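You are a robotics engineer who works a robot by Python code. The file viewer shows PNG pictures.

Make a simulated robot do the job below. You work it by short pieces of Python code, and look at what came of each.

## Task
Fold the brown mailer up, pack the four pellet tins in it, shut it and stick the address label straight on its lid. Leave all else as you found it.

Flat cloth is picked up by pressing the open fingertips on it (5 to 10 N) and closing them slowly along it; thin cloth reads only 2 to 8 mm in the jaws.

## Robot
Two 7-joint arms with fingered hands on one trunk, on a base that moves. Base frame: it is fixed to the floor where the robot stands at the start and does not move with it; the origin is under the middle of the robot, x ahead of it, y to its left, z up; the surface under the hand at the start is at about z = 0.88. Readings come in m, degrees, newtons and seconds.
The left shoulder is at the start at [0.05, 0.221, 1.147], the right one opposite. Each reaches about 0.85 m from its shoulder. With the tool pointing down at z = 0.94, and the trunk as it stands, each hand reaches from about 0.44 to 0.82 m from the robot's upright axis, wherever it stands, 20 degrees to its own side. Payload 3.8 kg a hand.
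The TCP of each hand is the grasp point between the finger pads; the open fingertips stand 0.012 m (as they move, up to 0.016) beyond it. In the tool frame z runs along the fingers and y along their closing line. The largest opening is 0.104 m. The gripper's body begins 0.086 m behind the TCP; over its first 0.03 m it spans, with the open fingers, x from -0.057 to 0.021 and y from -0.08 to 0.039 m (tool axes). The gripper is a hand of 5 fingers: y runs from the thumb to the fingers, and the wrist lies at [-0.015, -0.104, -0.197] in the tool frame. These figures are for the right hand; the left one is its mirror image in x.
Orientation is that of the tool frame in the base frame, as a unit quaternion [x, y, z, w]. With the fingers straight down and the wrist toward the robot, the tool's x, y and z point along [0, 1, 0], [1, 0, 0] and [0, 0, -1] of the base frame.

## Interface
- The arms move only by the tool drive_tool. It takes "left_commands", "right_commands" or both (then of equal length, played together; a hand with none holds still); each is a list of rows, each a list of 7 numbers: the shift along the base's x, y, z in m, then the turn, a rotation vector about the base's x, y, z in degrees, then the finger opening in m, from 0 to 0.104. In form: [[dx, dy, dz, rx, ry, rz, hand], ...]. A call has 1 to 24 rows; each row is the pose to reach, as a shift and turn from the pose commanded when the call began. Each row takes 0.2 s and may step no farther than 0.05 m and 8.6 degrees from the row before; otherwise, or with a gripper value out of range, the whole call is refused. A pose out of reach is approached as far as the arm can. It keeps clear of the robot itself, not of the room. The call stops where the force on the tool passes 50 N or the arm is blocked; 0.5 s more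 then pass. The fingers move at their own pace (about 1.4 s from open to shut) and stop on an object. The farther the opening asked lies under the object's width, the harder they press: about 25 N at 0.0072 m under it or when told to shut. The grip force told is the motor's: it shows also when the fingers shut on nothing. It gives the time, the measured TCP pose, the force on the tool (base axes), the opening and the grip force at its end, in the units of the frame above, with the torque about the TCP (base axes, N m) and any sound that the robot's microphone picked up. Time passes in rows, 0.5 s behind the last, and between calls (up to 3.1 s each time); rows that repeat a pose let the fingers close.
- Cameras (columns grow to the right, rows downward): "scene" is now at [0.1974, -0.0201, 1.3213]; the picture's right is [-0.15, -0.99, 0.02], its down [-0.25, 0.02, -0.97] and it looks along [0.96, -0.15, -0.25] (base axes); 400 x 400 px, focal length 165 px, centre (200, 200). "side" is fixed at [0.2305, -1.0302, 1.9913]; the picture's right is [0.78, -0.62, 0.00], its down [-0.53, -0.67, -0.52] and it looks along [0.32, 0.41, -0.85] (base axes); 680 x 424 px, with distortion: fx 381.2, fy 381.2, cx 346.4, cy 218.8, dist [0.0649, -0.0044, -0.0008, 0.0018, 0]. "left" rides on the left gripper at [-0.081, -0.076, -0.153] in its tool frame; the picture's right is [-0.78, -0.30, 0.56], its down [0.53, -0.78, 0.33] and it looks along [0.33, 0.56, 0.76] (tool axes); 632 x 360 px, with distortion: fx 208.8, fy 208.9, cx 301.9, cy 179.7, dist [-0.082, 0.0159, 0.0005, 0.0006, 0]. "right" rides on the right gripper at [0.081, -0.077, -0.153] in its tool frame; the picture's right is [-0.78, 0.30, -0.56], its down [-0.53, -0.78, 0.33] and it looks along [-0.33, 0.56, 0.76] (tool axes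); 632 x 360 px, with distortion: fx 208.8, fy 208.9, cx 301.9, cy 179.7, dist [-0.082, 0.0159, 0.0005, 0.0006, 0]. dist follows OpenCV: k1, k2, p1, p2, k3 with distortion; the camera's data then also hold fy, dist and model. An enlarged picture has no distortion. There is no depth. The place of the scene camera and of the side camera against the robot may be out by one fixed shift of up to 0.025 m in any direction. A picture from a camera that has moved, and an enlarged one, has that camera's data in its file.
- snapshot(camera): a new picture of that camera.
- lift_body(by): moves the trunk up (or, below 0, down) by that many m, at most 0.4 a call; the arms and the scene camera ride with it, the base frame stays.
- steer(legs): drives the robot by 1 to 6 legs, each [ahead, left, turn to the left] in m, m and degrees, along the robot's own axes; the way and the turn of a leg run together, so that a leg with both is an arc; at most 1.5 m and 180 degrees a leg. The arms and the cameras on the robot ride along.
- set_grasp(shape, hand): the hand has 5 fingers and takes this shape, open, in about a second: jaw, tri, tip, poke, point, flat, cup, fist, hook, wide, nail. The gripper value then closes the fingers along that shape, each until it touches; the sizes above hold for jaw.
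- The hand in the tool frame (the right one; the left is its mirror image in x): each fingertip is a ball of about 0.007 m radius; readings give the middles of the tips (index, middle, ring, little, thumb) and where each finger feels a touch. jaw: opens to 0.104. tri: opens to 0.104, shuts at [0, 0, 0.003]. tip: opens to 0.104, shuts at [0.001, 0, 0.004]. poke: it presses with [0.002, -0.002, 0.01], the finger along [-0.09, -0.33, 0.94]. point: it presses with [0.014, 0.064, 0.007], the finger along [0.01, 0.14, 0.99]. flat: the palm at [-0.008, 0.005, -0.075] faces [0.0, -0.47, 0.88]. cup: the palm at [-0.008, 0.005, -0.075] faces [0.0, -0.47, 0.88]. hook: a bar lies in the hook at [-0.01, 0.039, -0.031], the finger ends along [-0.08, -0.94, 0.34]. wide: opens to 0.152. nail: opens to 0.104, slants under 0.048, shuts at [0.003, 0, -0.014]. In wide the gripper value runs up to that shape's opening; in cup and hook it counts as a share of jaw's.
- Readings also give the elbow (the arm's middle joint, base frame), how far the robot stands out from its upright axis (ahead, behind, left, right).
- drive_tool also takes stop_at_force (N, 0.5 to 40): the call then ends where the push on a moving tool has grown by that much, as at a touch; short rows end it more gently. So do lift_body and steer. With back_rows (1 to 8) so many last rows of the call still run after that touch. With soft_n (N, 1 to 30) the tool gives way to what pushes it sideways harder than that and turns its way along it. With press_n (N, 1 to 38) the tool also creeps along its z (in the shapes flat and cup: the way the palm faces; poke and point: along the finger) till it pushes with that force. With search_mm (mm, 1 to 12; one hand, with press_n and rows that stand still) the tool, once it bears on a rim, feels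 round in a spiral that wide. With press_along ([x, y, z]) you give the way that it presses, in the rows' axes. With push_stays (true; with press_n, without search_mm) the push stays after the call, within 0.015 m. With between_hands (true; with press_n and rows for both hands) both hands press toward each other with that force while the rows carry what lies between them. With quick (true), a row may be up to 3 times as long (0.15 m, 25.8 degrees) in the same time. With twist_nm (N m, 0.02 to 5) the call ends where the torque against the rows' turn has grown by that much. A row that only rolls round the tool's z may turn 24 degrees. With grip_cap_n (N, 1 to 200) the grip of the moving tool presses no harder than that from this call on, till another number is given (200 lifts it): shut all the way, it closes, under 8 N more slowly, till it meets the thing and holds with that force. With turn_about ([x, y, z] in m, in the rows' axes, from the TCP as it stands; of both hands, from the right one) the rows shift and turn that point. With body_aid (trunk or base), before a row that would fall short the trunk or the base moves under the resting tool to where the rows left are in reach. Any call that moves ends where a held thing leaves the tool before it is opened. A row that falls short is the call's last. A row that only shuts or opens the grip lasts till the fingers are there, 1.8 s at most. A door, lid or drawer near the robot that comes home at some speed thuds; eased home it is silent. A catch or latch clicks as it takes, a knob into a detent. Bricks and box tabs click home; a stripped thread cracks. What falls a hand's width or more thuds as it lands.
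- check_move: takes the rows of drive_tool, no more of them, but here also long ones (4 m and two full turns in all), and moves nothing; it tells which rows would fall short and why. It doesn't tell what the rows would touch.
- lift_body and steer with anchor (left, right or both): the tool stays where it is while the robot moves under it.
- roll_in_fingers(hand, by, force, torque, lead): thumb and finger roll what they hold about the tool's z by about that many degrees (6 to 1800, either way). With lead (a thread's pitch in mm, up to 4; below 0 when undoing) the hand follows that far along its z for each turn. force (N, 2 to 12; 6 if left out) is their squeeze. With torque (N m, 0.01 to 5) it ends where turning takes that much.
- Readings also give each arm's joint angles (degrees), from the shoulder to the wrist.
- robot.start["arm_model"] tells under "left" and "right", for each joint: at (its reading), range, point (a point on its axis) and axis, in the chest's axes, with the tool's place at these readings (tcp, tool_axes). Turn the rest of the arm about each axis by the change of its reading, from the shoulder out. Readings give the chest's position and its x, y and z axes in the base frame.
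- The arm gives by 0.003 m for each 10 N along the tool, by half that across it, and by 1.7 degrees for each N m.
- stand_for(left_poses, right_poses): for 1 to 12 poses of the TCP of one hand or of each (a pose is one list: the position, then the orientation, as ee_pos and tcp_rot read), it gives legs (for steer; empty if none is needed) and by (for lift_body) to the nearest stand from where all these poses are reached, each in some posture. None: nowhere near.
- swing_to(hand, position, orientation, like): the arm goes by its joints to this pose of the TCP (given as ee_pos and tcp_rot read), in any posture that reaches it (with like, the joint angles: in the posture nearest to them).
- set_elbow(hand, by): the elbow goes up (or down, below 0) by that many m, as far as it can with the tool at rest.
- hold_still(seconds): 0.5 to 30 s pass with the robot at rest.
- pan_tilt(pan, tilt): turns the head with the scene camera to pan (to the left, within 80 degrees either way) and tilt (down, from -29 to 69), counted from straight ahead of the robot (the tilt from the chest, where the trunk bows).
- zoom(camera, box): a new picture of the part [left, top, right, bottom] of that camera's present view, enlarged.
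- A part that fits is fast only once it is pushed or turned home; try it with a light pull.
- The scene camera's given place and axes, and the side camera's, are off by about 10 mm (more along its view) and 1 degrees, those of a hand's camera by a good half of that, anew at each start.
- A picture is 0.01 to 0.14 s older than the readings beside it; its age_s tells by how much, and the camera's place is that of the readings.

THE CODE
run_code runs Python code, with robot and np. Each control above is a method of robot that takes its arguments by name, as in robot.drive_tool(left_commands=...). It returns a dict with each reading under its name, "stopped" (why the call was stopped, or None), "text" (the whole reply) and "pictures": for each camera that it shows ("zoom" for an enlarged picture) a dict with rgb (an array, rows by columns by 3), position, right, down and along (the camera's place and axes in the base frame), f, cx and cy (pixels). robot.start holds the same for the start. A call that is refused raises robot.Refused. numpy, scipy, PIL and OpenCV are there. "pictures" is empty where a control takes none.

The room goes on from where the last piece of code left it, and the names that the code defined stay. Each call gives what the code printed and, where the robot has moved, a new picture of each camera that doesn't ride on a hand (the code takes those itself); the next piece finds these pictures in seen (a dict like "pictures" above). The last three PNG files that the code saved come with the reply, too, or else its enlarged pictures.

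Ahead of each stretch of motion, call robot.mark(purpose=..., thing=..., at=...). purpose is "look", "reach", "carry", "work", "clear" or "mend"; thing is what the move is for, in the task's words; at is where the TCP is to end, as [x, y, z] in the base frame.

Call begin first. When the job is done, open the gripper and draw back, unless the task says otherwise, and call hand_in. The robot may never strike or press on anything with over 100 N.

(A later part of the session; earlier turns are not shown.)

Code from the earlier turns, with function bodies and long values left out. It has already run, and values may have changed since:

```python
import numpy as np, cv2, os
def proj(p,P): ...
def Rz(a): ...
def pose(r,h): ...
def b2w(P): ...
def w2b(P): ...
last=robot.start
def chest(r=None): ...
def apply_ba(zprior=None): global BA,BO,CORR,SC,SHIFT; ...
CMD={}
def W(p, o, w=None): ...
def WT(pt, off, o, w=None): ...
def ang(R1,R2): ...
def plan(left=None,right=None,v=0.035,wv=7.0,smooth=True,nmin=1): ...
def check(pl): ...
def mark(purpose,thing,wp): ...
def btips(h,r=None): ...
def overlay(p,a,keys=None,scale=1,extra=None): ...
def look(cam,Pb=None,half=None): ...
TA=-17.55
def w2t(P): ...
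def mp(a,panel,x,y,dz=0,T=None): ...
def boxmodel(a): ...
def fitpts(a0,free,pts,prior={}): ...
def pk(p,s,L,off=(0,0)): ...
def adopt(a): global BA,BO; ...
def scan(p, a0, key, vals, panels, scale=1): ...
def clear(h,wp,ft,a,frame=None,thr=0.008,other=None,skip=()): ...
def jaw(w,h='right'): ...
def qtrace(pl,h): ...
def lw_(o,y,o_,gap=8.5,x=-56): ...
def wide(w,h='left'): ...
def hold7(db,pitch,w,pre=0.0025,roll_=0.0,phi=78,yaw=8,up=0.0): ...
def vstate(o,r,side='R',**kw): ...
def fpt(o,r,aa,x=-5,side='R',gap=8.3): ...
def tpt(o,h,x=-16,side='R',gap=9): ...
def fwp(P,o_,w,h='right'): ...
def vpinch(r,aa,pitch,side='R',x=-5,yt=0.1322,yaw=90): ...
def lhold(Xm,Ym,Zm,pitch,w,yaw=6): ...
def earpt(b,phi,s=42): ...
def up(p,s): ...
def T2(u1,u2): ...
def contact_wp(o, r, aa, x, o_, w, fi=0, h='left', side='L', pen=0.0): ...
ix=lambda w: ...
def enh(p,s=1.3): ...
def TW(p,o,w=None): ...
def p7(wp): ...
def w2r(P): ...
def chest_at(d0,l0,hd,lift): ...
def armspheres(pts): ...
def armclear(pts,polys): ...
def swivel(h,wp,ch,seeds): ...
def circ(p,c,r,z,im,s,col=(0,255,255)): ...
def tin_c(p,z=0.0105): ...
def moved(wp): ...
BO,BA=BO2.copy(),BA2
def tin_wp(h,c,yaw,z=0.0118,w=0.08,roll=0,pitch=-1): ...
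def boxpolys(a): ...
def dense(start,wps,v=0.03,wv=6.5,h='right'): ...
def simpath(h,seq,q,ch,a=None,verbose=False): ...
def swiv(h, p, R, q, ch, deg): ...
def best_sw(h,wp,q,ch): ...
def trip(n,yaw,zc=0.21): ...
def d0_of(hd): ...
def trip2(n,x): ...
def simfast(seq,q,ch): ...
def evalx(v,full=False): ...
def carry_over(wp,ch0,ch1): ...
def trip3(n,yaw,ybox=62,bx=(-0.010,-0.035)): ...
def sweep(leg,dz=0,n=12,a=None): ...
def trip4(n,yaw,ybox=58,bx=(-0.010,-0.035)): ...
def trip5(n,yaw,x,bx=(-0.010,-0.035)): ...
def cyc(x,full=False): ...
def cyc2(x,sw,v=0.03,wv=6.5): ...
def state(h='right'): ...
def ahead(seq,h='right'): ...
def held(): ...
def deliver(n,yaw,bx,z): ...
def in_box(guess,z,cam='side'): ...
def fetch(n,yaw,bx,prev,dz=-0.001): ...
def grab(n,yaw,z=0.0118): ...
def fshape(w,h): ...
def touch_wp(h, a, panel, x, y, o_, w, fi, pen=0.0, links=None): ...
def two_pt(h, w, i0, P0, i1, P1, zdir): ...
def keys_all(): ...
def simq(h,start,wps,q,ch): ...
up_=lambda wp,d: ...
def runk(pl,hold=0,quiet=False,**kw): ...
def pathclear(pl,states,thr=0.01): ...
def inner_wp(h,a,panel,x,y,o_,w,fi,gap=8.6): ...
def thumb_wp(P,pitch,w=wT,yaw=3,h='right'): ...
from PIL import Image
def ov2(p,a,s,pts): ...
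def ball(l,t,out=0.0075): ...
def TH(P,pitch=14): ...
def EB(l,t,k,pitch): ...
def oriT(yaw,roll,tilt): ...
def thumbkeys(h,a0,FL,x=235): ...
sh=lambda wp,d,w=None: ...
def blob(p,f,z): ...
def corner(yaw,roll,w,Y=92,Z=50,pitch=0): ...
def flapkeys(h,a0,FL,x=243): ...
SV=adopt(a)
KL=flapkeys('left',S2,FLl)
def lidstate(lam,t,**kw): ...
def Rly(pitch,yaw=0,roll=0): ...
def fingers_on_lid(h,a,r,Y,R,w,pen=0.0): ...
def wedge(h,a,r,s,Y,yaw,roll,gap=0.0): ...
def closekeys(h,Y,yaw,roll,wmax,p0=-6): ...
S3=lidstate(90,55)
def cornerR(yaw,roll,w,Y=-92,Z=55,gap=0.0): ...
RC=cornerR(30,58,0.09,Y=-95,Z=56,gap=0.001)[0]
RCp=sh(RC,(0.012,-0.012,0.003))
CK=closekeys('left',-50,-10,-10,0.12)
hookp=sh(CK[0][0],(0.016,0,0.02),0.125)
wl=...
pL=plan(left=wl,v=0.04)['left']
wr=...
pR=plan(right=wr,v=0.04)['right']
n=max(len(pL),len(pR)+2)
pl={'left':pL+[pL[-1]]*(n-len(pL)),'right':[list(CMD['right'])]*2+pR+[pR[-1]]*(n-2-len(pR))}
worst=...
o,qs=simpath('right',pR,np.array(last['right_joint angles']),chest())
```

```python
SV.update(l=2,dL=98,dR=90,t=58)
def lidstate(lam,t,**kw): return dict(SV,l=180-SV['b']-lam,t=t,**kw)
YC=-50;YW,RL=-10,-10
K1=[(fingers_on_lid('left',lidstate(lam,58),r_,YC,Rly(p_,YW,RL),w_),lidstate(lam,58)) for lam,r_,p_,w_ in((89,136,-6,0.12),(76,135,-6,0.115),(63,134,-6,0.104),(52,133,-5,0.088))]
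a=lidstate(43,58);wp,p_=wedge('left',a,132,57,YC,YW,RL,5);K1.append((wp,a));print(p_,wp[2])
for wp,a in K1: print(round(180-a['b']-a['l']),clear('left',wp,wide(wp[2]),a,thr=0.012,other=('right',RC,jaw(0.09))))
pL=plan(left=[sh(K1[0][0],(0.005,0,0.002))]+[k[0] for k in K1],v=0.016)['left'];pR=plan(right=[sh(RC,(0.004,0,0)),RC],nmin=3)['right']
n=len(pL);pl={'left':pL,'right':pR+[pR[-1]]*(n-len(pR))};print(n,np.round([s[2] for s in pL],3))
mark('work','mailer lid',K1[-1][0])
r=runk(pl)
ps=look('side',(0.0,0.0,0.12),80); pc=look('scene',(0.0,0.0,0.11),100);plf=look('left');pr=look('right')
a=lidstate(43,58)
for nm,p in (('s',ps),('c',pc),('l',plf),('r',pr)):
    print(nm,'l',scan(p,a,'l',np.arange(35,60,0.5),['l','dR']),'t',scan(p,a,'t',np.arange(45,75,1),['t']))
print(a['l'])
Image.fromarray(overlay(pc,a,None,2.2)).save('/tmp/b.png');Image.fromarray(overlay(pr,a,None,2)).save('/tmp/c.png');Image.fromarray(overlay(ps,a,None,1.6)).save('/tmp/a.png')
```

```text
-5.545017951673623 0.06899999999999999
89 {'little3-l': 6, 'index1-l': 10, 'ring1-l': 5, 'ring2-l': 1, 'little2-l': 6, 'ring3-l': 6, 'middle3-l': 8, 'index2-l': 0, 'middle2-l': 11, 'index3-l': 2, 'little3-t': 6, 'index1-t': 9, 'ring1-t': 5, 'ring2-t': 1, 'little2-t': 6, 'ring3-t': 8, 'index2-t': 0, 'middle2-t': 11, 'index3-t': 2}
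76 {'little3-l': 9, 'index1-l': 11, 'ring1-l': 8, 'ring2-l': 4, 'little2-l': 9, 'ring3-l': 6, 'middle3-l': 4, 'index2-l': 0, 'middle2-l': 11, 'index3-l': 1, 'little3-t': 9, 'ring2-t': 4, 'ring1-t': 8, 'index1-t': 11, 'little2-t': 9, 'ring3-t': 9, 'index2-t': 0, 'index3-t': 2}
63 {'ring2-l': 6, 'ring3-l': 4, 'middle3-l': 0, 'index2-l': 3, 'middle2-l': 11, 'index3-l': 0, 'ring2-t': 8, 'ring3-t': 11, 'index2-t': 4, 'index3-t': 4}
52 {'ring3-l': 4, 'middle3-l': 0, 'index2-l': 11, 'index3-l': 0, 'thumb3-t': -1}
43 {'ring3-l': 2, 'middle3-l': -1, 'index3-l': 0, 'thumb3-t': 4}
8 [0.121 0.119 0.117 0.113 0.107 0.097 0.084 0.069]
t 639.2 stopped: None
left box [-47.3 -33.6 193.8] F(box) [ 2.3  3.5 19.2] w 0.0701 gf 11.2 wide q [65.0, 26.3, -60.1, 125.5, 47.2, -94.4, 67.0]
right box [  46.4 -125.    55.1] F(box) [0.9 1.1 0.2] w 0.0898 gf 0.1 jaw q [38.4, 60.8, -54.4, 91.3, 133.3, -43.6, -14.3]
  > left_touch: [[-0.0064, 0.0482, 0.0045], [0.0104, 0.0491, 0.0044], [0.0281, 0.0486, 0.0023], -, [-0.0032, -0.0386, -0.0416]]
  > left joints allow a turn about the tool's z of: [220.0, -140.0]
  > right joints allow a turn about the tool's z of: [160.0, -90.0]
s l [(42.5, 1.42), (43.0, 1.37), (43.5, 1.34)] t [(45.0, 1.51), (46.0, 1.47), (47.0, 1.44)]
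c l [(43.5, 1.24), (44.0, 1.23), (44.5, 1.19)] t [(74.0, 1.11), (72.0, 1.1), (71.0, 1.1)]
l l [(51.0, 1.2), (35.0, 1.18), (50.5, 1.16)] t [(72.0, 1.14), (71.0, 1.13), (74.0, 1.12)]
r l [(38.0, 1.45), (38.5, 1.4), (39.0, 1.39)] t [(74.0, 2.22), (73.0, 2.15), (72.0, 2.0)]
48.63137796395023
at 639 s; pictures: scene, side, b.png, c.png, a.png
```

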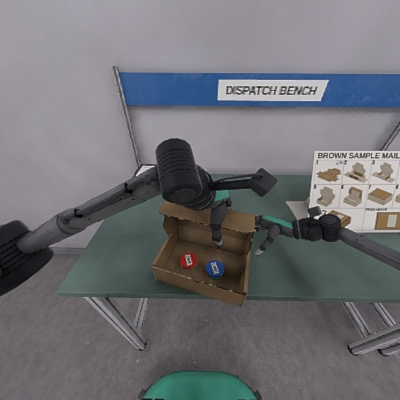

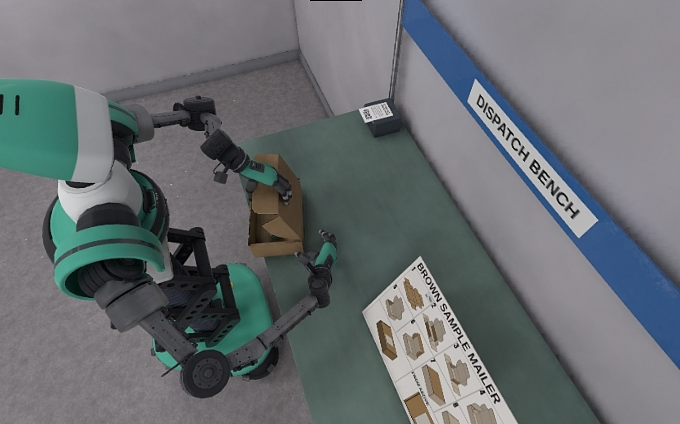

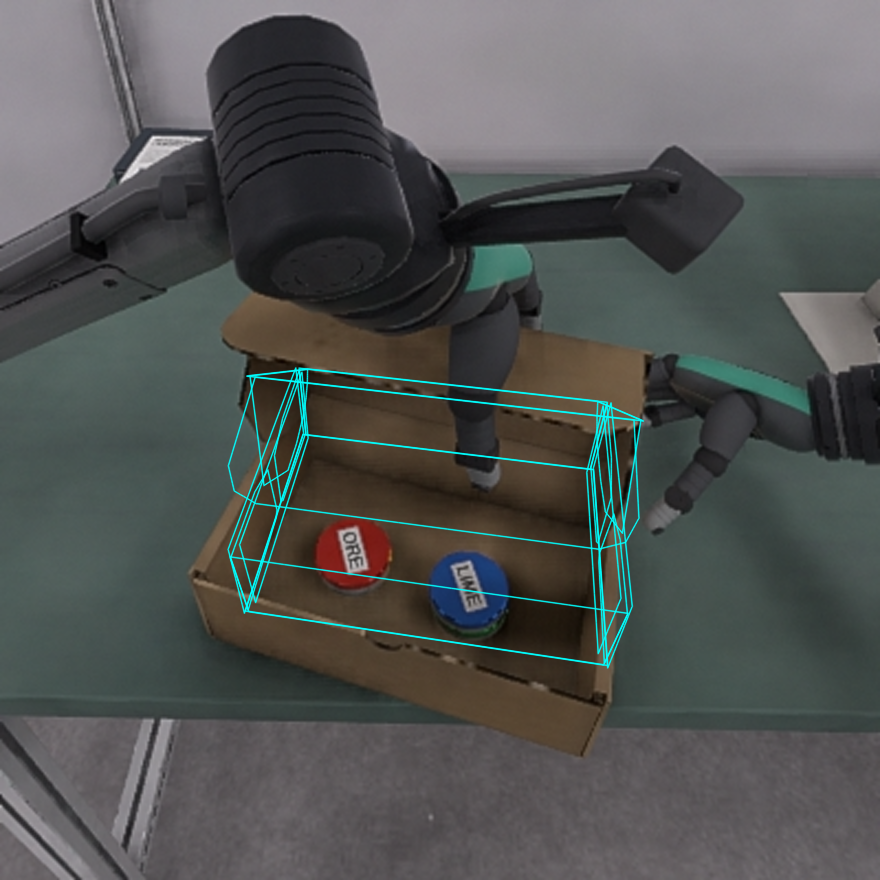

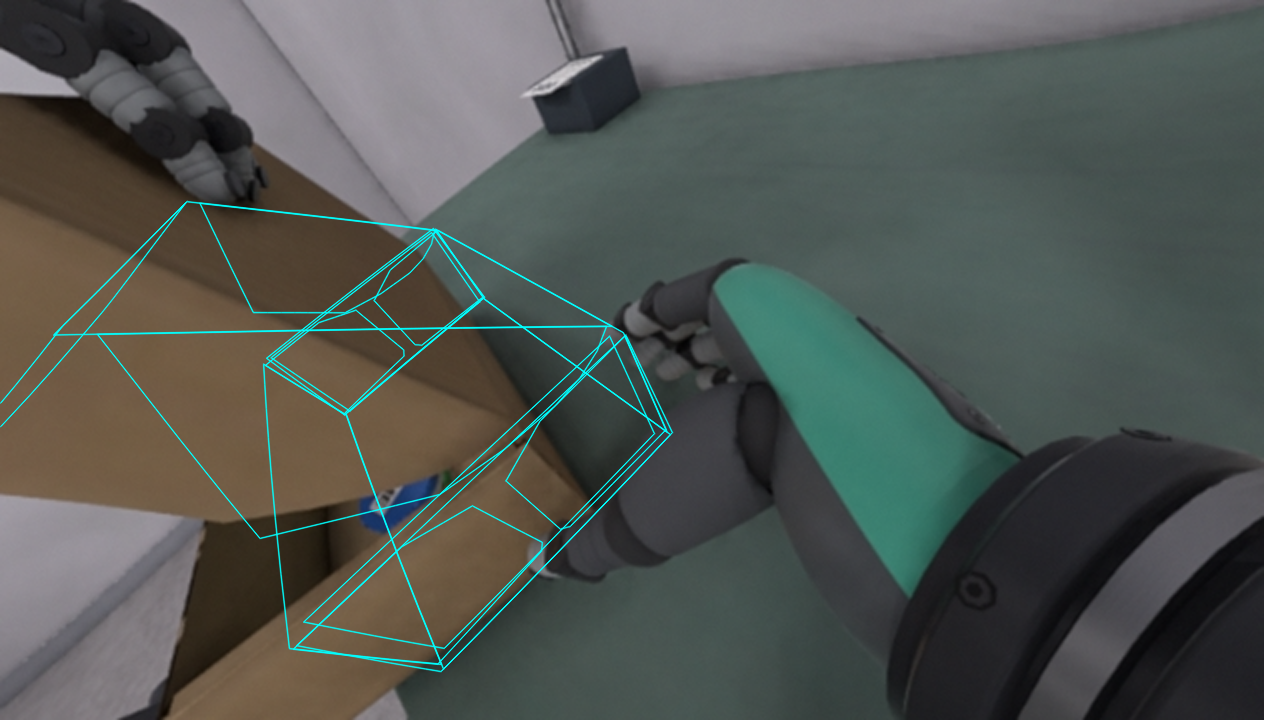

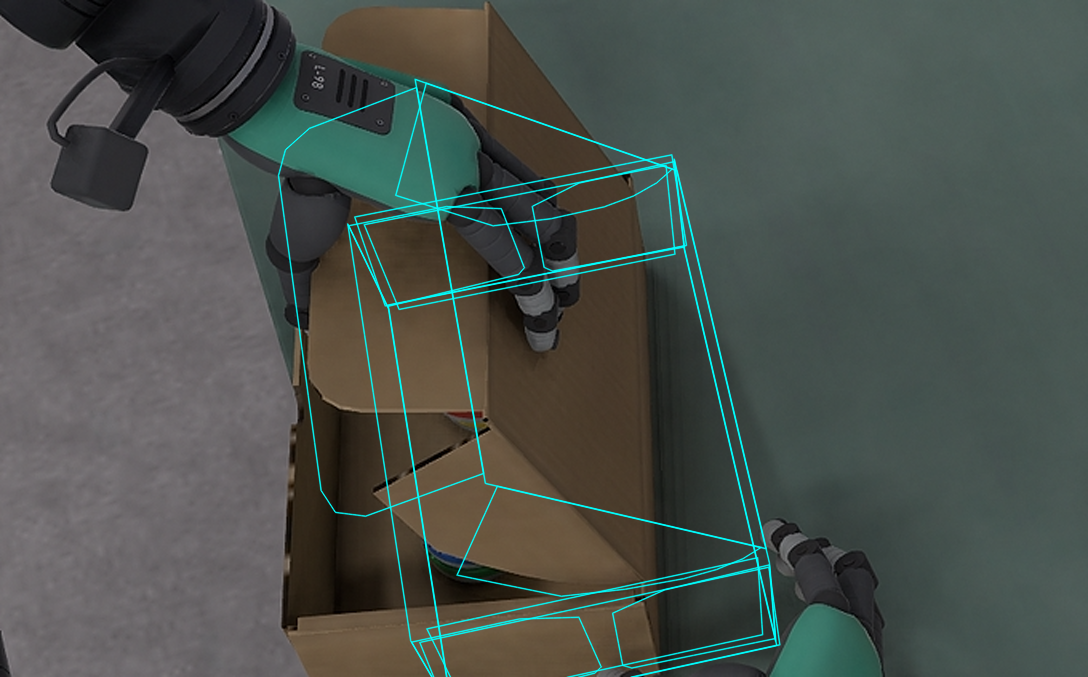

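```python
pts=pk(ps,1.6,[(284,630,'f',-154.5,-118.5),(486,413,'t',308,-106),(486,3,'l',308,111),(374,491,'dR',278,-178),(630,175,'oL',79.5,198.5),(645,585,'oR',79.5,-198.5)])
pts+=pk(pc,2.2,[(211,636,'base',-78,121),(585,755,'base',-78,-121),(193,576,'f',-154.5,118.5),(600,702,'f',-154.5,-118.5),(651,354,'l',308,-111)])
a=fitpts(dict(SV,x=-35,y=0,yaw=-8,l=22),['x','y','yaw','l','dR'],pts)
for nm,p in (('s',ps),('c',pc),('l',plf)):
    print(nm,'t',scan(p,a,'t',np.arange(45,85,0.5),['t']))
a['t']=62
print(np.round(w2t(b2w(boxmodel(a)['base']))*1000))
z1=look('side',(0.02,-0.11,0.09),30)
Image.fromarray(overlay(pc,a,None,2.2)).save('/tmp/b.png');Image.fromarray(np.vstack([overlay(ps,a,None,1.4),cv2.resize(z1['rgb'],(952,592))])).save('/tmp/a.png');Image.fromarray(np.vstack([overlay(plf,a,None,1.6),cv2.resize(pr['rgb'],None,fx=1.6,fy=1.6)])).save('/tmp/c.png')
```

```text
{'x': -38.1, 'y': 6.5, 'yaw': -8.1, 'l': 20.9, 'dR': 92.2} err [1.2 0.7 0.4 2.3 1.7 7.2 0.8 1.7 4.1 2.4 1.5]
s t [(59.0, 1.84), (60.5, 1.84), (61.5, 1.83)]
c t [(59.5, 2.21), (60.0, 2.2), (59.0, 2.18)]
l t [(56.0, 1.48), (56.5, 1.47), (57.5, 1.47)]
[[-25. -19.   1.]
 [127. -62.   1.]
 [193. 175.   1.]
 [ 41. 217.   1.]]
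at 639 s; pictures: b.png, a.png, c.png
```

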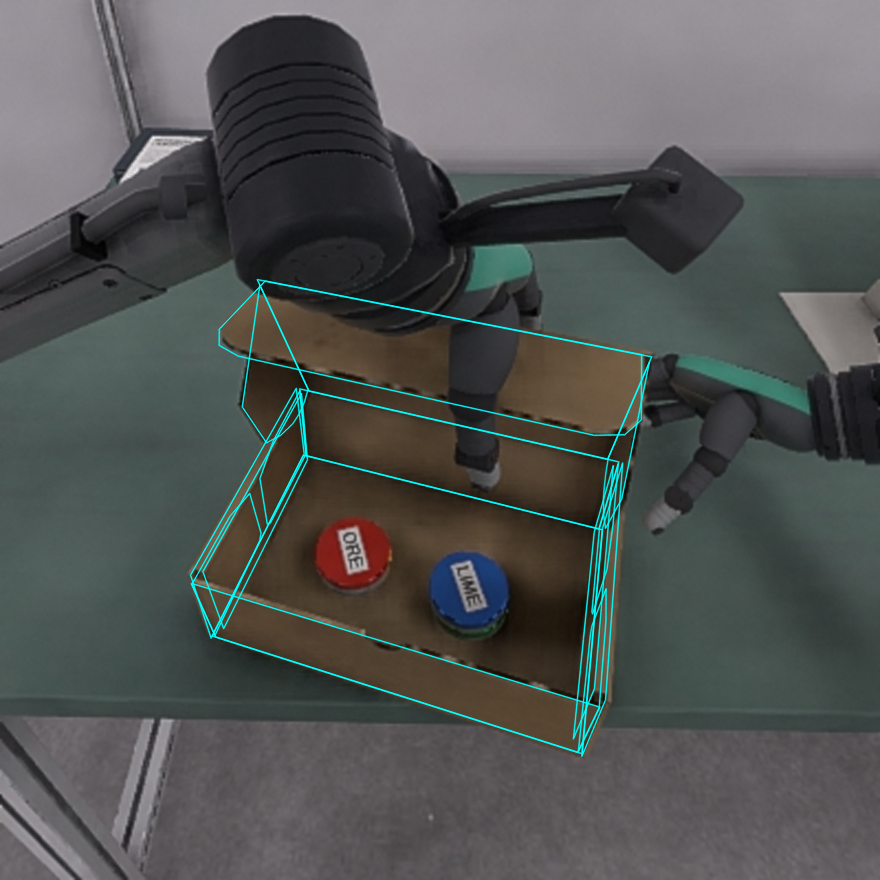

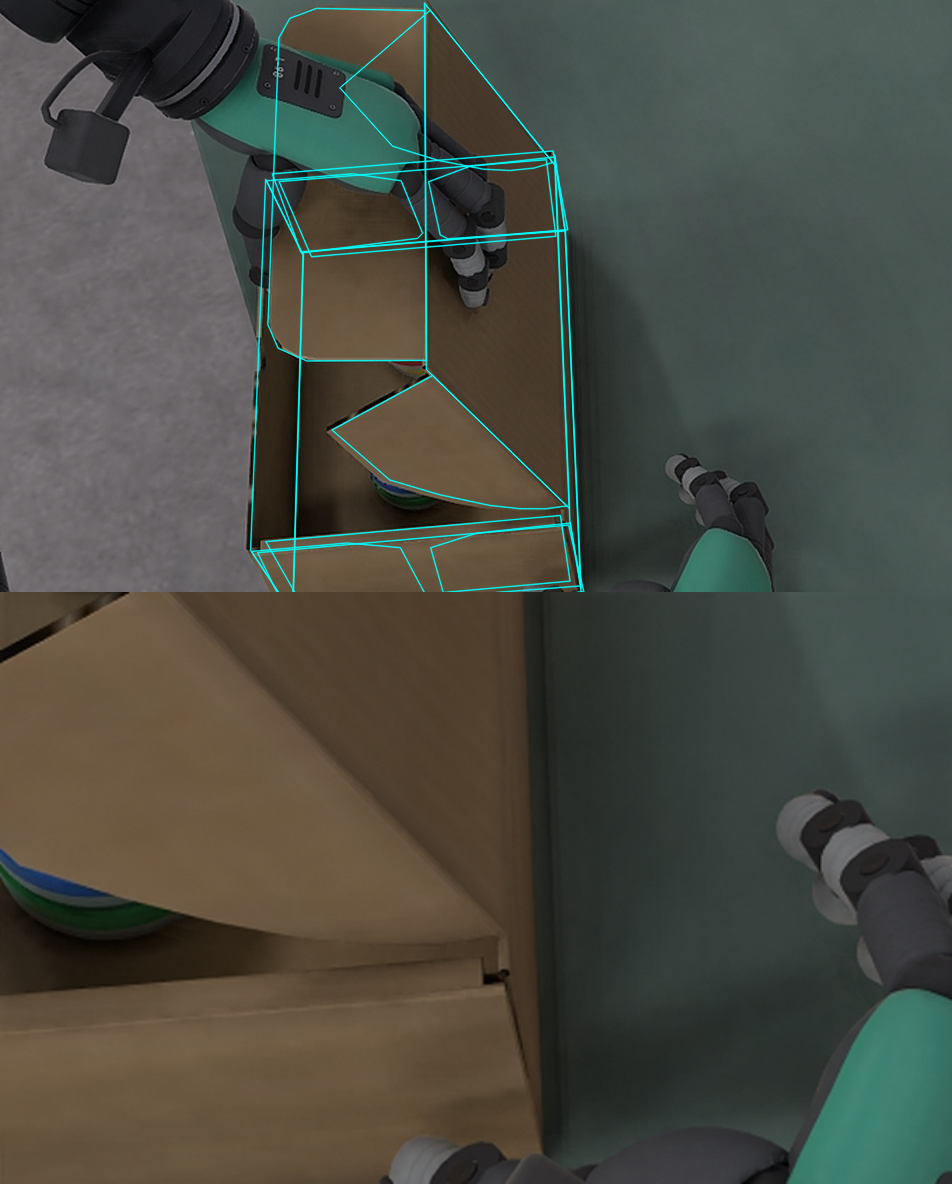

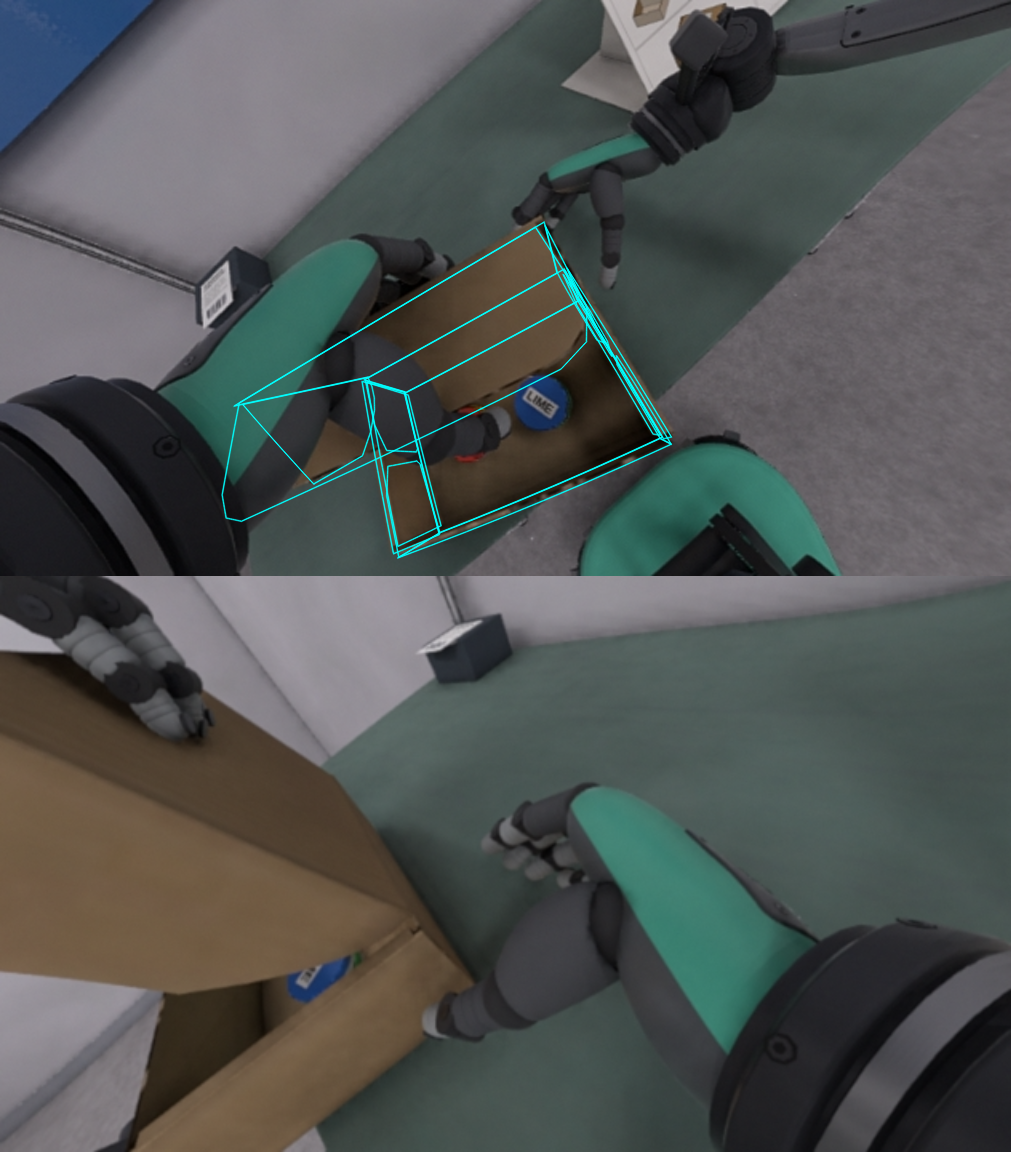

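```python
a['t']=59;a['dR']=90;SV=adopt(a)
pm,Rm=pose(last,'left');print('defl',np.round((pm-CMD['left'][0])*1000,1),round(ang(Rm,CMD['left'][1]),1),last['left_torque'],w2t(BO),BA-TA)
dT=Rz(TA)@np.array([0.07,0,0]);dY=9.0
def mv(p,R,s): return BO+Rz(dY*s)@(p-BO)+dT*s,Rz(dY*s)@R
wL=CMD['left'][2];p0=pm+np.array([0,0,-0.0018])
Ls=[[p0,Rm,wL]]+[[*mv(p0,Rm,s),wL] for s in(0.33,0.66,1)]
sv=(BO,BA);BO,BA=BO+dT,BA+dY
RC=cornerR(30,58,0.09,Y=-95,Z=56,gap=0.001)[0];RCp=sh(RC,(0.012,-0.006,0));BO,BA=sv
pL=[Ls[0]]+dense(Ls[0],Ls[1:],v=0.012,h='left');pR=plan(right=[RCp],nmin=4)['right'];n=len(pL)
pl={'left':pL,'right':pR+[pR[-1]]*(n-len(pR))};print(n)
for h in pl: qtrace(pl,h)
ahead(pl['right'])
mark('mend','mailer',Ls[-1])
r=runk(pl)
BO,BA=BO+dT,BA+dY
ps=look('side',(0.0,0.0,0.12),80); pc=look('scene',(0.0,0.0,0.11),100);plf=look('left');pr=look('right')
a=dict(SV)
Image.fromarray(overlay(pc,a,None,2.2)).save('/tmp/b.png');Image.fromarray(overlay(pr,a,None,2)).save('/tmp/c.png');Image.fromarray(overlay(ps,a,None,1.6)).save('/tmp/a.png')
```

```text
defl [ 2.7  1.8 12.6] 3.8 [-0.86, -1.42, 0.23] [0.084  0.0779 0.    ] -15.591765908002099
8
left 8 rows worst 0.0002 qmin [ 65  22 -61 111  44 -94  67] qmax [ 68  26 -60 125  47 -92  67] end [ 68  22 -61 111  44 -92  67] maxstep 2.0
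right 8 rows worst 0.0 qmin [ 40  52 -56  77 131 -50 -14] qmax [ 45  58 -55  87 133 -46 -14] end [ 45  52 -56  77 131 -50 -14] maxstep 4.0
  ahead: err 0.0000 [ 95.  77.  11. 185. 421.] [ 45.  52. -56.  77. 131. -50. -14.]
t 641.5 stopped: None
left box [ 68.2 -19.8 193.9] F(box) [-0.5 -1.8  2.8] w 0.0691 gf 0.7 wide q [67.6, 22.3, -59.8, 112.1, 43.6, -92.8, 66.6]
right box [ 145.3 -103.5   52.2] F(box) [0.3 1.6 0. ] w 0.0898 gf 0.2 jaw q [45.9, 52.3, -57.0, 78.6, 132.0, -49.0, -14.8]
  > left_touch: [-, -, -, [0.0464, 0.0352, -0.0478], [-0.0007, -0.0371, -0.0472]]
  > left joints allow a turn about the tool's z of: [210.0, -140.0]
  > right joints allow a turn about the tool's z of: [140.0, -60.0]
at 641 s; pictures: scene, side, b.png, c.png, a.png
```

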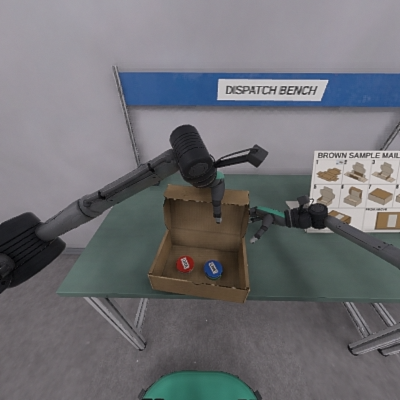

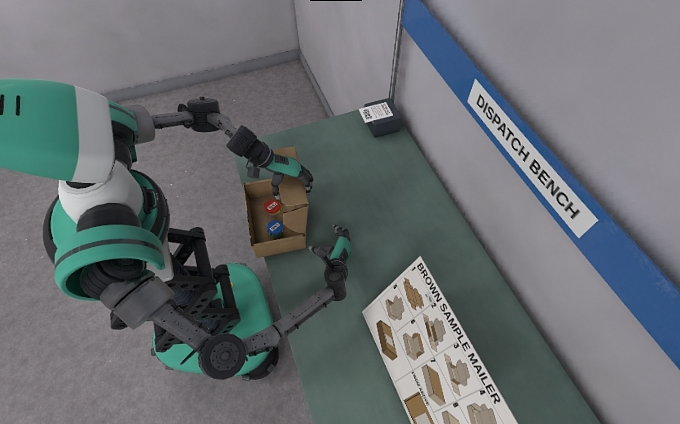

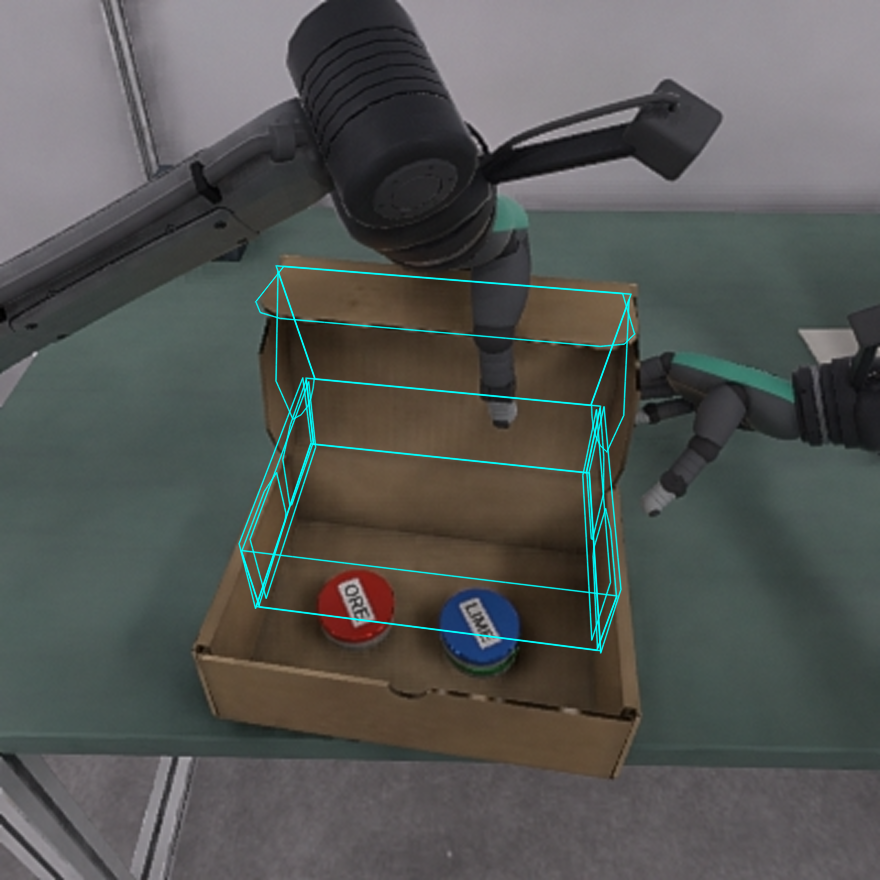

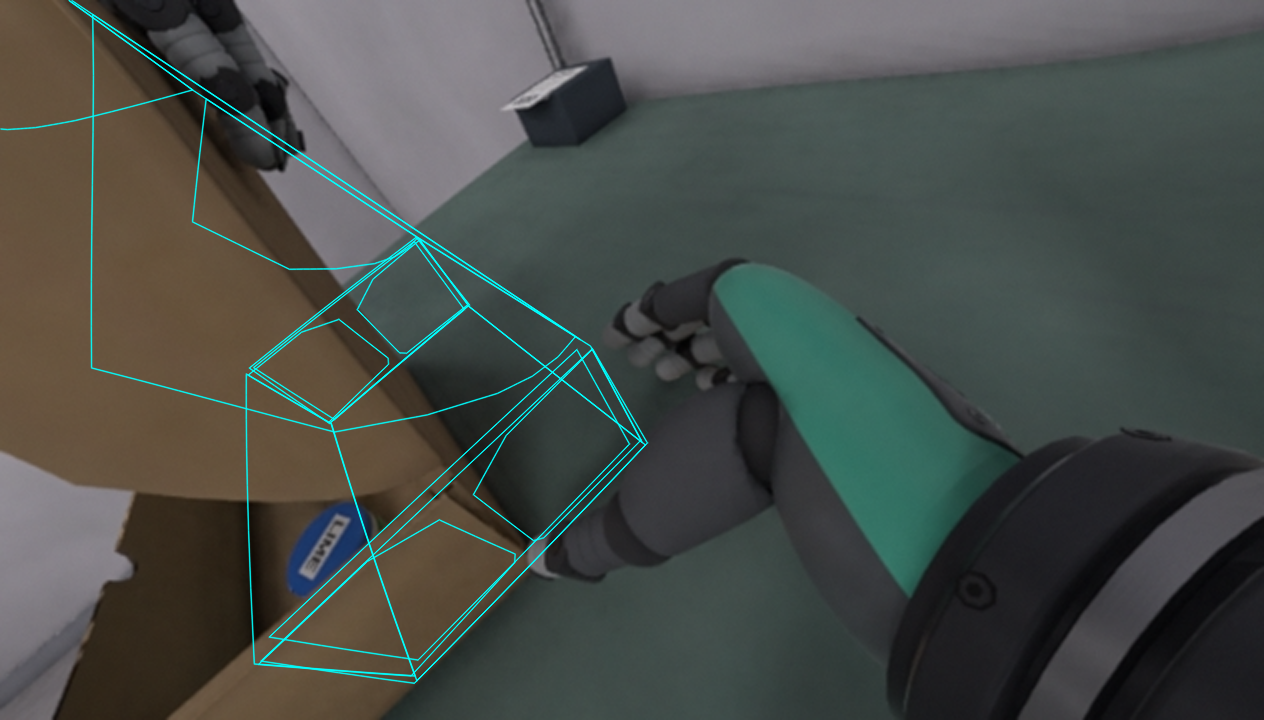

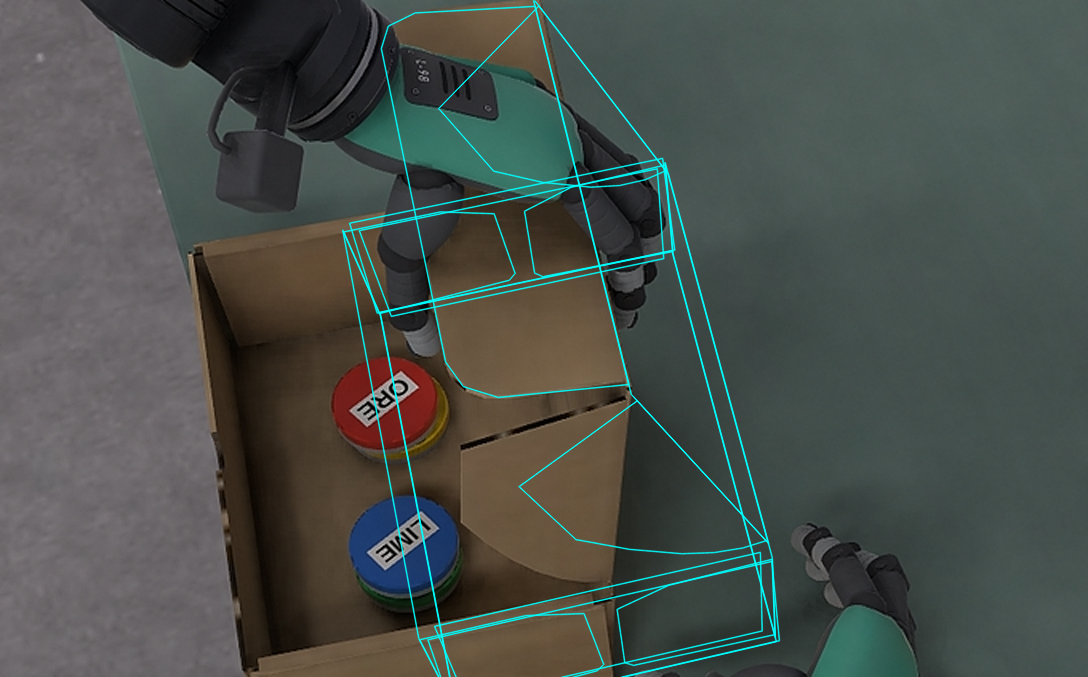

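```python
pts=pk(ps,1.6,[(191,255,'f',-154.5,118.5),(628,387,'t',308,-106),(540,3,'l',308,111),(461,448,'dR',278,-178),(246,670,'f',-154.5,-118.5),(611,600,'oR',79.5,-198.5)])
pts+=pk(pc,2.2,[(217,716,'base',-78,121),(617,778,'base',-78,-121),(197,657,'f',-154.5,118.5),(634,718,'f',-154.5,-118.5),(638,285,'l',308,-111),(281,256,'l',308,111)])
a=fitpts(dict(SV,x=-70,y=0,yaw=-1,l=-5,t=85),['x','y','yaw','l','dR'],pts)
for nm,p in (('s',ps),('c',pc),('l',plf)):
    print(nm,'t',scan(p,a,'t',np.arange(60,110,0.5),['t']))
print(np.round(w2t(b2w(boxmodel(a)['base']))*1000),BA+a['yaw']-TA)
Image.fromarray(overlay(pc,a,None,2.2)).save('/tmp/b.png');Image.fromarray(overlay(ps,a,None,1.6)).save('/tmp/a.png');Image.fromarray(np.vstack([overlay(plf,a,None,1.6),overlay(pr,a,None,1.6)])).save('/tmp/c.png')
```

```text
{'x': -76.0, 'y': -1.5, 'yaw': -0.8, 'l': -7.8, 'dR': 91.7} err [3.7 2.2 5.  0.6 3.7 1.9 3.1 4.7 3.3 5.5 1.  0.4]
s t [(91.5, 1.79), (92.0, 1.78), (91.0, 1.75)]
c t [(92.0, 2.08), (92.5, 2.07), (91.5, 2.05)]
l t [(89.0, 1.64), (89.5, 1.63), (88.5, 1.62)]
[[-16. -26.   1.]
 [141. -47.   1.]
 [173. 197.   1.]
 [ 16. 217.   1.]] -7.380469156752827
at 641 s; pictures: b.png, a.png, c.png
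```

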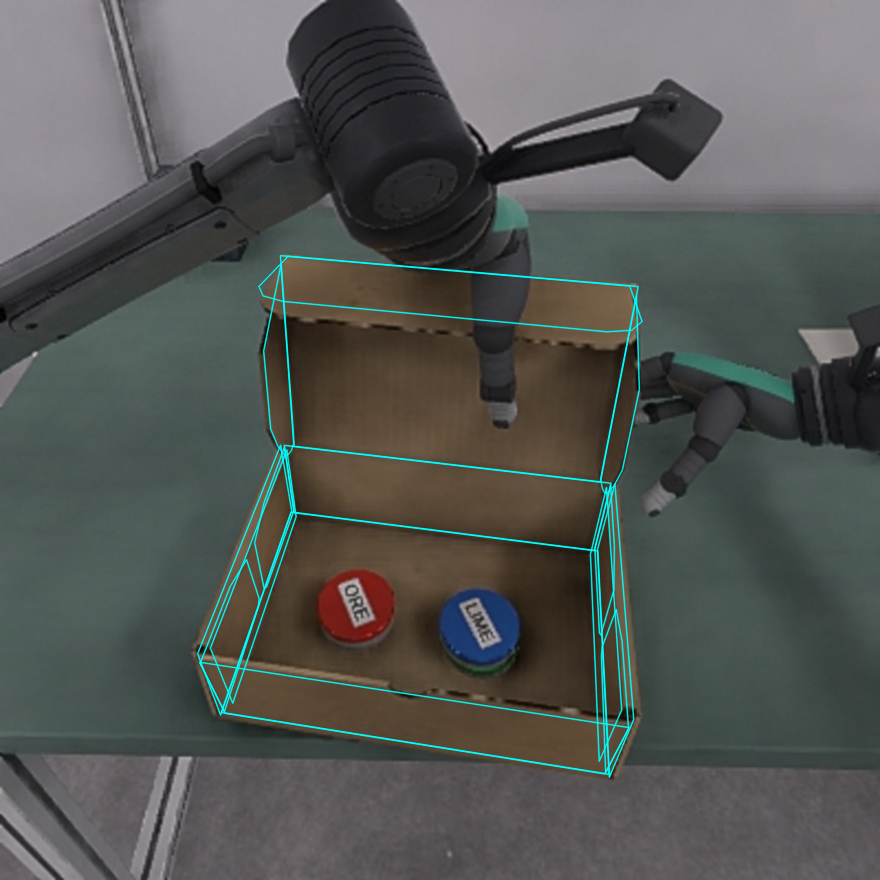

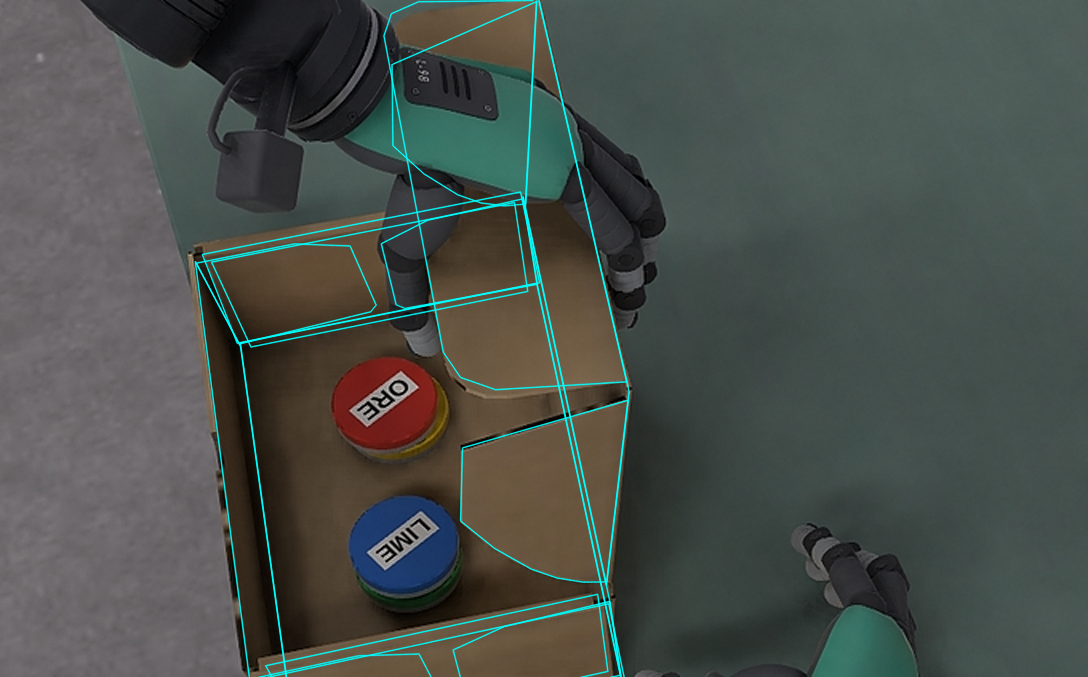

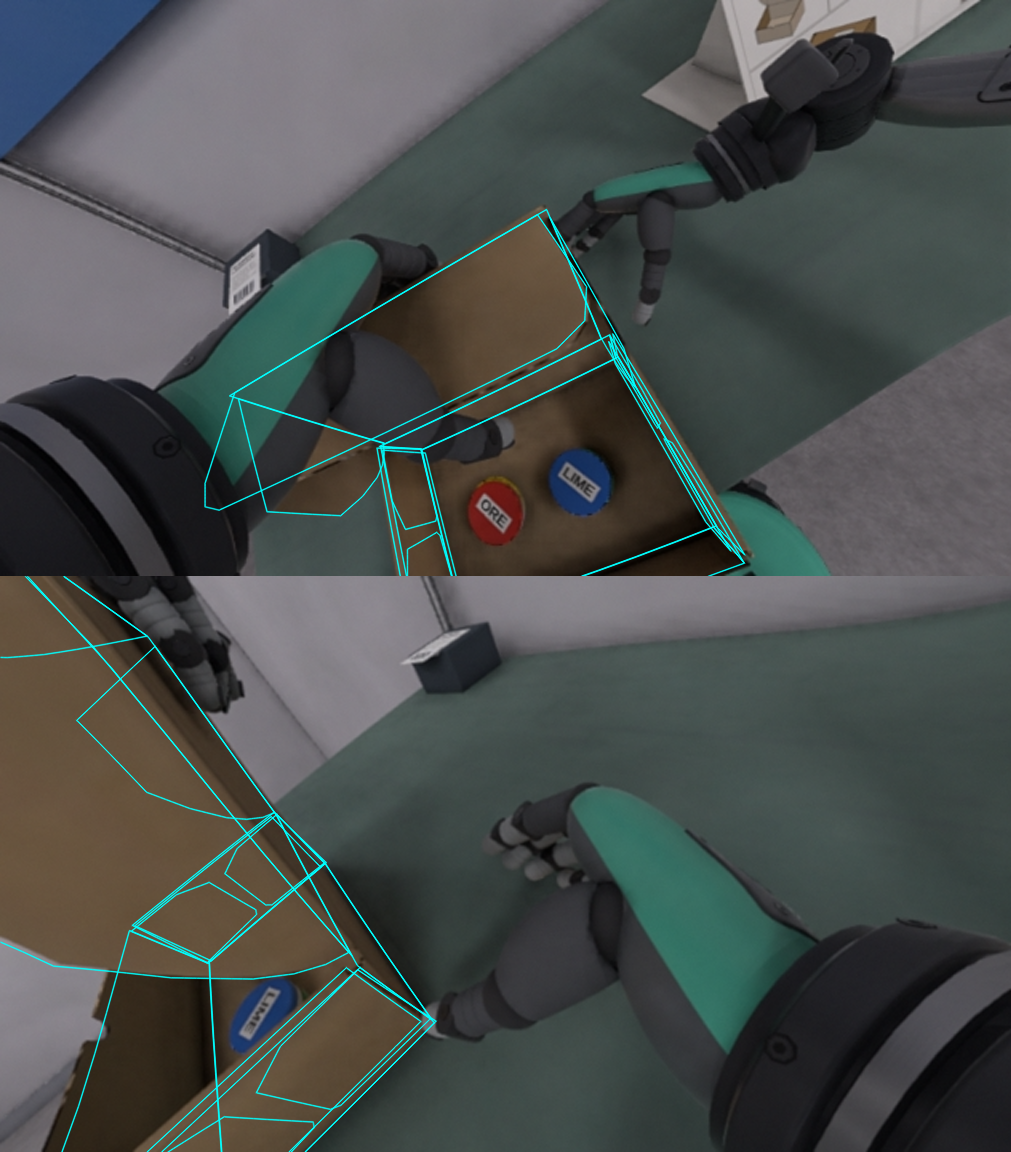

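```python
a['t']=92;a['dR']=90;SV=adopt(a)
print(np.round(btips('left')*1000),np.round(btips('right')*1000))
YT=-55
def TL(P,pitch,w,yaw=-10,roll=-10): return WT(P,wide(w)[4],Rly(pitch,yaw,roll),w)
S4=lidstate(92,60);e=mp(S4,'t',380,YT);print(np.round(e*1000))
wl=[TL((0.016,-0.03,0.215),0,0.088),TL((0.0,-0.045,0.262),7,0.1),TL((0.012,YT/1000,0.297),12,0.1)]
RC=cornerR(30,58,0.09,Y=-95,Z=56,gap=0.001)[0];RCp=sh(RC,(0.008,-0.004,0))
pl=plan(left=wl,right=[sh(RC,(0.04,-0.012,0)),RCp],v=0.022);n=len(pl['left']);print(n)
pathclear(pl,lambda s:lidstate(99-7*min(1,2*s),92-32*min(1,2*s)),0.008)
def thumb_on(a,s,pitch,w,pen=0.0,Y=None): return touch_wp('left',a,'t',308+s/SC,(YT if Y is None else Y)/SC,Rly(pitch,-10,-10),w,4,pen=pen,links=('thumb3',))[0]
KT=[(thumb_on(lidstate(lam,t),s,p_,w_),lidstate(lam,t)) for lam,t,s,p_,w_ in((90,60,64,12,0.1),(84,80,63,12,0.1),(76,100,61,12,0.1),(62,106,58,12,0.1),(48,106,55,14,0.1),(36,106,52,16,0.1),(26,106,46,18,0.1),(18,104,38,18,0.08))]
for wp,a_ in KT: print(round(180-a_['b']-a_['l']),np.round(w2b(wp[0]+wp[1]@wide(wp[2])[4])*1000),clear('left',wp,wide(wp[2]),a_,thr=0.012,other=('right',RC,jaw(0.09))))
o,qs=simpath('left',pl['left']+dense(wl[-1],[k[0] for k in KT],h='left'),np.array(last['left_joint angles']),chest());print(o[:,0].max());print(np.round(qs).astype(int))
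qtrace(pl,'right')
```

```text
[[111. -42. 191.]
 [112. -26. 187.]
 [122. -10. 185.]
 [131.   9. 205.]
 [ 27. -37. 192.]] [[ 177.  -97.   56.]
 [ 181. -105.   41.]
 [ 188. -115.   30.]
 [ 196. -136.   25.]
 [  88. -155.   50.]]
[ 25. -56. 273.]
6
0 {'left': {'little3-l': 1, 'ring2-l': 7, 'little2-l': 0, 'index2-l': 2, 'index3-l': 5, 'little3-t': 1, 'ring2-t': 7, 'little2-t': 0, 'index2-t': 2, 'index3-t': 7}}
1 {'left': {'index3-l': 8, 'index3-t': 8}}
90 [ 30. -55. 274.] {'thumb3-t': 0}
84 [  3. -55. 247.] {'thumb3-t': 0}
76 [-16. -55. 213.] {'thumb3-t': 0}
62 [-39. -55. 182.] {'thumb3-t': 0}
48 [-59. -55. 152.] {'thumb3-t': 0}
36 [-70. -55. 124.] {'thumb3-t': 0}
26 [-75. -55. 103.] {'thumb3-t': 0}
18 [-78. -55.  90.] {'thumb3-f': 4, 'ring3-l': 9, 'middle3-l': 6, 'index3-l': 7, 'thumb3-t': 0}
1.75270076705566e-05
[[ 69  23 -59 112  47 -91  60]
 [ 70  23 -58 114  48 -91  59]
 [ 72  22 -57 116  47 -93  60]
 [ 74  21 -57 116  46 -94  61]
 [ 76  19 -56 116  46 -95  61]
 [ 79  18 -56 114  45 -94  61]
 [ 77  18 -58 112  42 -90  59]
 [ 74  20 -59 117  40 -91  62]
 [ 71  22 -62 122  37 -91  65]
 [ 68  24 -64 125  34 -90  67]
 [ 65  26 -67 129  30 -90  69]
 [ 62  28 -71 133  24 -89  72]
 [ 59  30 -76 135  16 -87  75]
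 [ 56  31 -81 136   8 -85  77]
 [ 55  32 -83 137   5 -85  78]]
right 6 rows worst 0.0 qmin [ 35  55 -57  82 133 -48 -15] qmax [ 44  66 -56 100 135 -38 -15] end [ 35  66 -56 100 135 -38 -15] maxstep 4.0
at 641 s; pictures: none, as the robot has not moved
```

```python
mark('mend','mailer lid tuck flap',wl[-1])
r=runk(pl)
ps=look('side',(0.02,0.0,0.15),85); pc=look('scene',(0.0,0.0,0.14),115);plf=look('left');pr=look('right')
a=lidstate(92,60)
for nm,p in (('s',ps),('c',pc),('l',plf),('r',pr)):
    print(nm,'l',scan(p,a,'l',np.arange(-10,15,0.5),['l','dR']),'t',scan(p,a,'t',np.arange(45,80,0.5),['t']))
th=btips('left')[4];print(np.round(th*1000,1))
def ov3(p,a,s,pts):
    im=overlay(p,a,None,s)
    for P in pts:
        uv=proj(p,b2w(np.array([P])))[0]*s-0.5; d=(b2w(P)-p['position'])@p['along']
        if d>0.03: cv2.circle(im,(int(round(uv[0])),int(round(uv[1]))),int(round(0.007/d*p['f']*s)),(255,255,0),1,cv2.LINE_AA)
    return im
PT=[th,btips('right')[0],btips('right')[4]]
Image.fromarray(ov3(ps,a,2,PT)).save('/tmp/a.png');Image.fromarray(ov3(pc,a,2.4,PT)).save('/tmp/b.png');Image.fromarray(np.vstack([ov3(plf,a,1.8,PT),ov3(pr,a,1.8,PT)])).save('/tmp/c.png')
```

```text
t 643.9 stopped: None
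left box [ 67.3 -64.2 312.7] F(box) [0.1 0.  0.8] w 0.0948 gf 0.0 wide q [78.8, 17.8, -55.7, 114.2, 45.0, -94.7, 60.3]
right box [  53.7 -128.8   51.9] F(box) [ 1.5 -0.6  0.7] w 0.0897 gf 0.2 jaw q [33.8, 65.4, -54.6, 100.6, 133.7, -37.3, -14.1]
  > right_touch: [[0.0087, 0.0469, 0.0057], -, -, -, -]
  > left joints allow a turn about the tool's z of: [210.0, -140.0]
  > right joints allow a turn about the tool's z of: [190.0, -110.0]
s l [(-2.0, 1.52), (-3.0, 1.45), (-1.5, 1.43)] t [(53.0, 1.76), (52.5, 1.69), (53.5, 1.62)]
c l [(0.5, 1.26), (2.0, 1.26), (1.0, 1.25)] t [(57.5, 2.3), (58.0, 2.23), (58.5, 2.22)]
l l [(14.5, 1.29), (14.0, 1.27), (-1.0, 1.26)] t [(57.0, 2.02), (56.0, 2.01), (57.5, 1.98)]
r l [(-5.0, 1.73), (12.0, 1.67), (12.5, 1.66)] t [(64.5, 2.8), (64.0, 2.74), (65.0, 2.72)]
[ 11.7 -54.2 299.7]
at 644 s; pictures: scene, side, a.png, b.png, c.png
```

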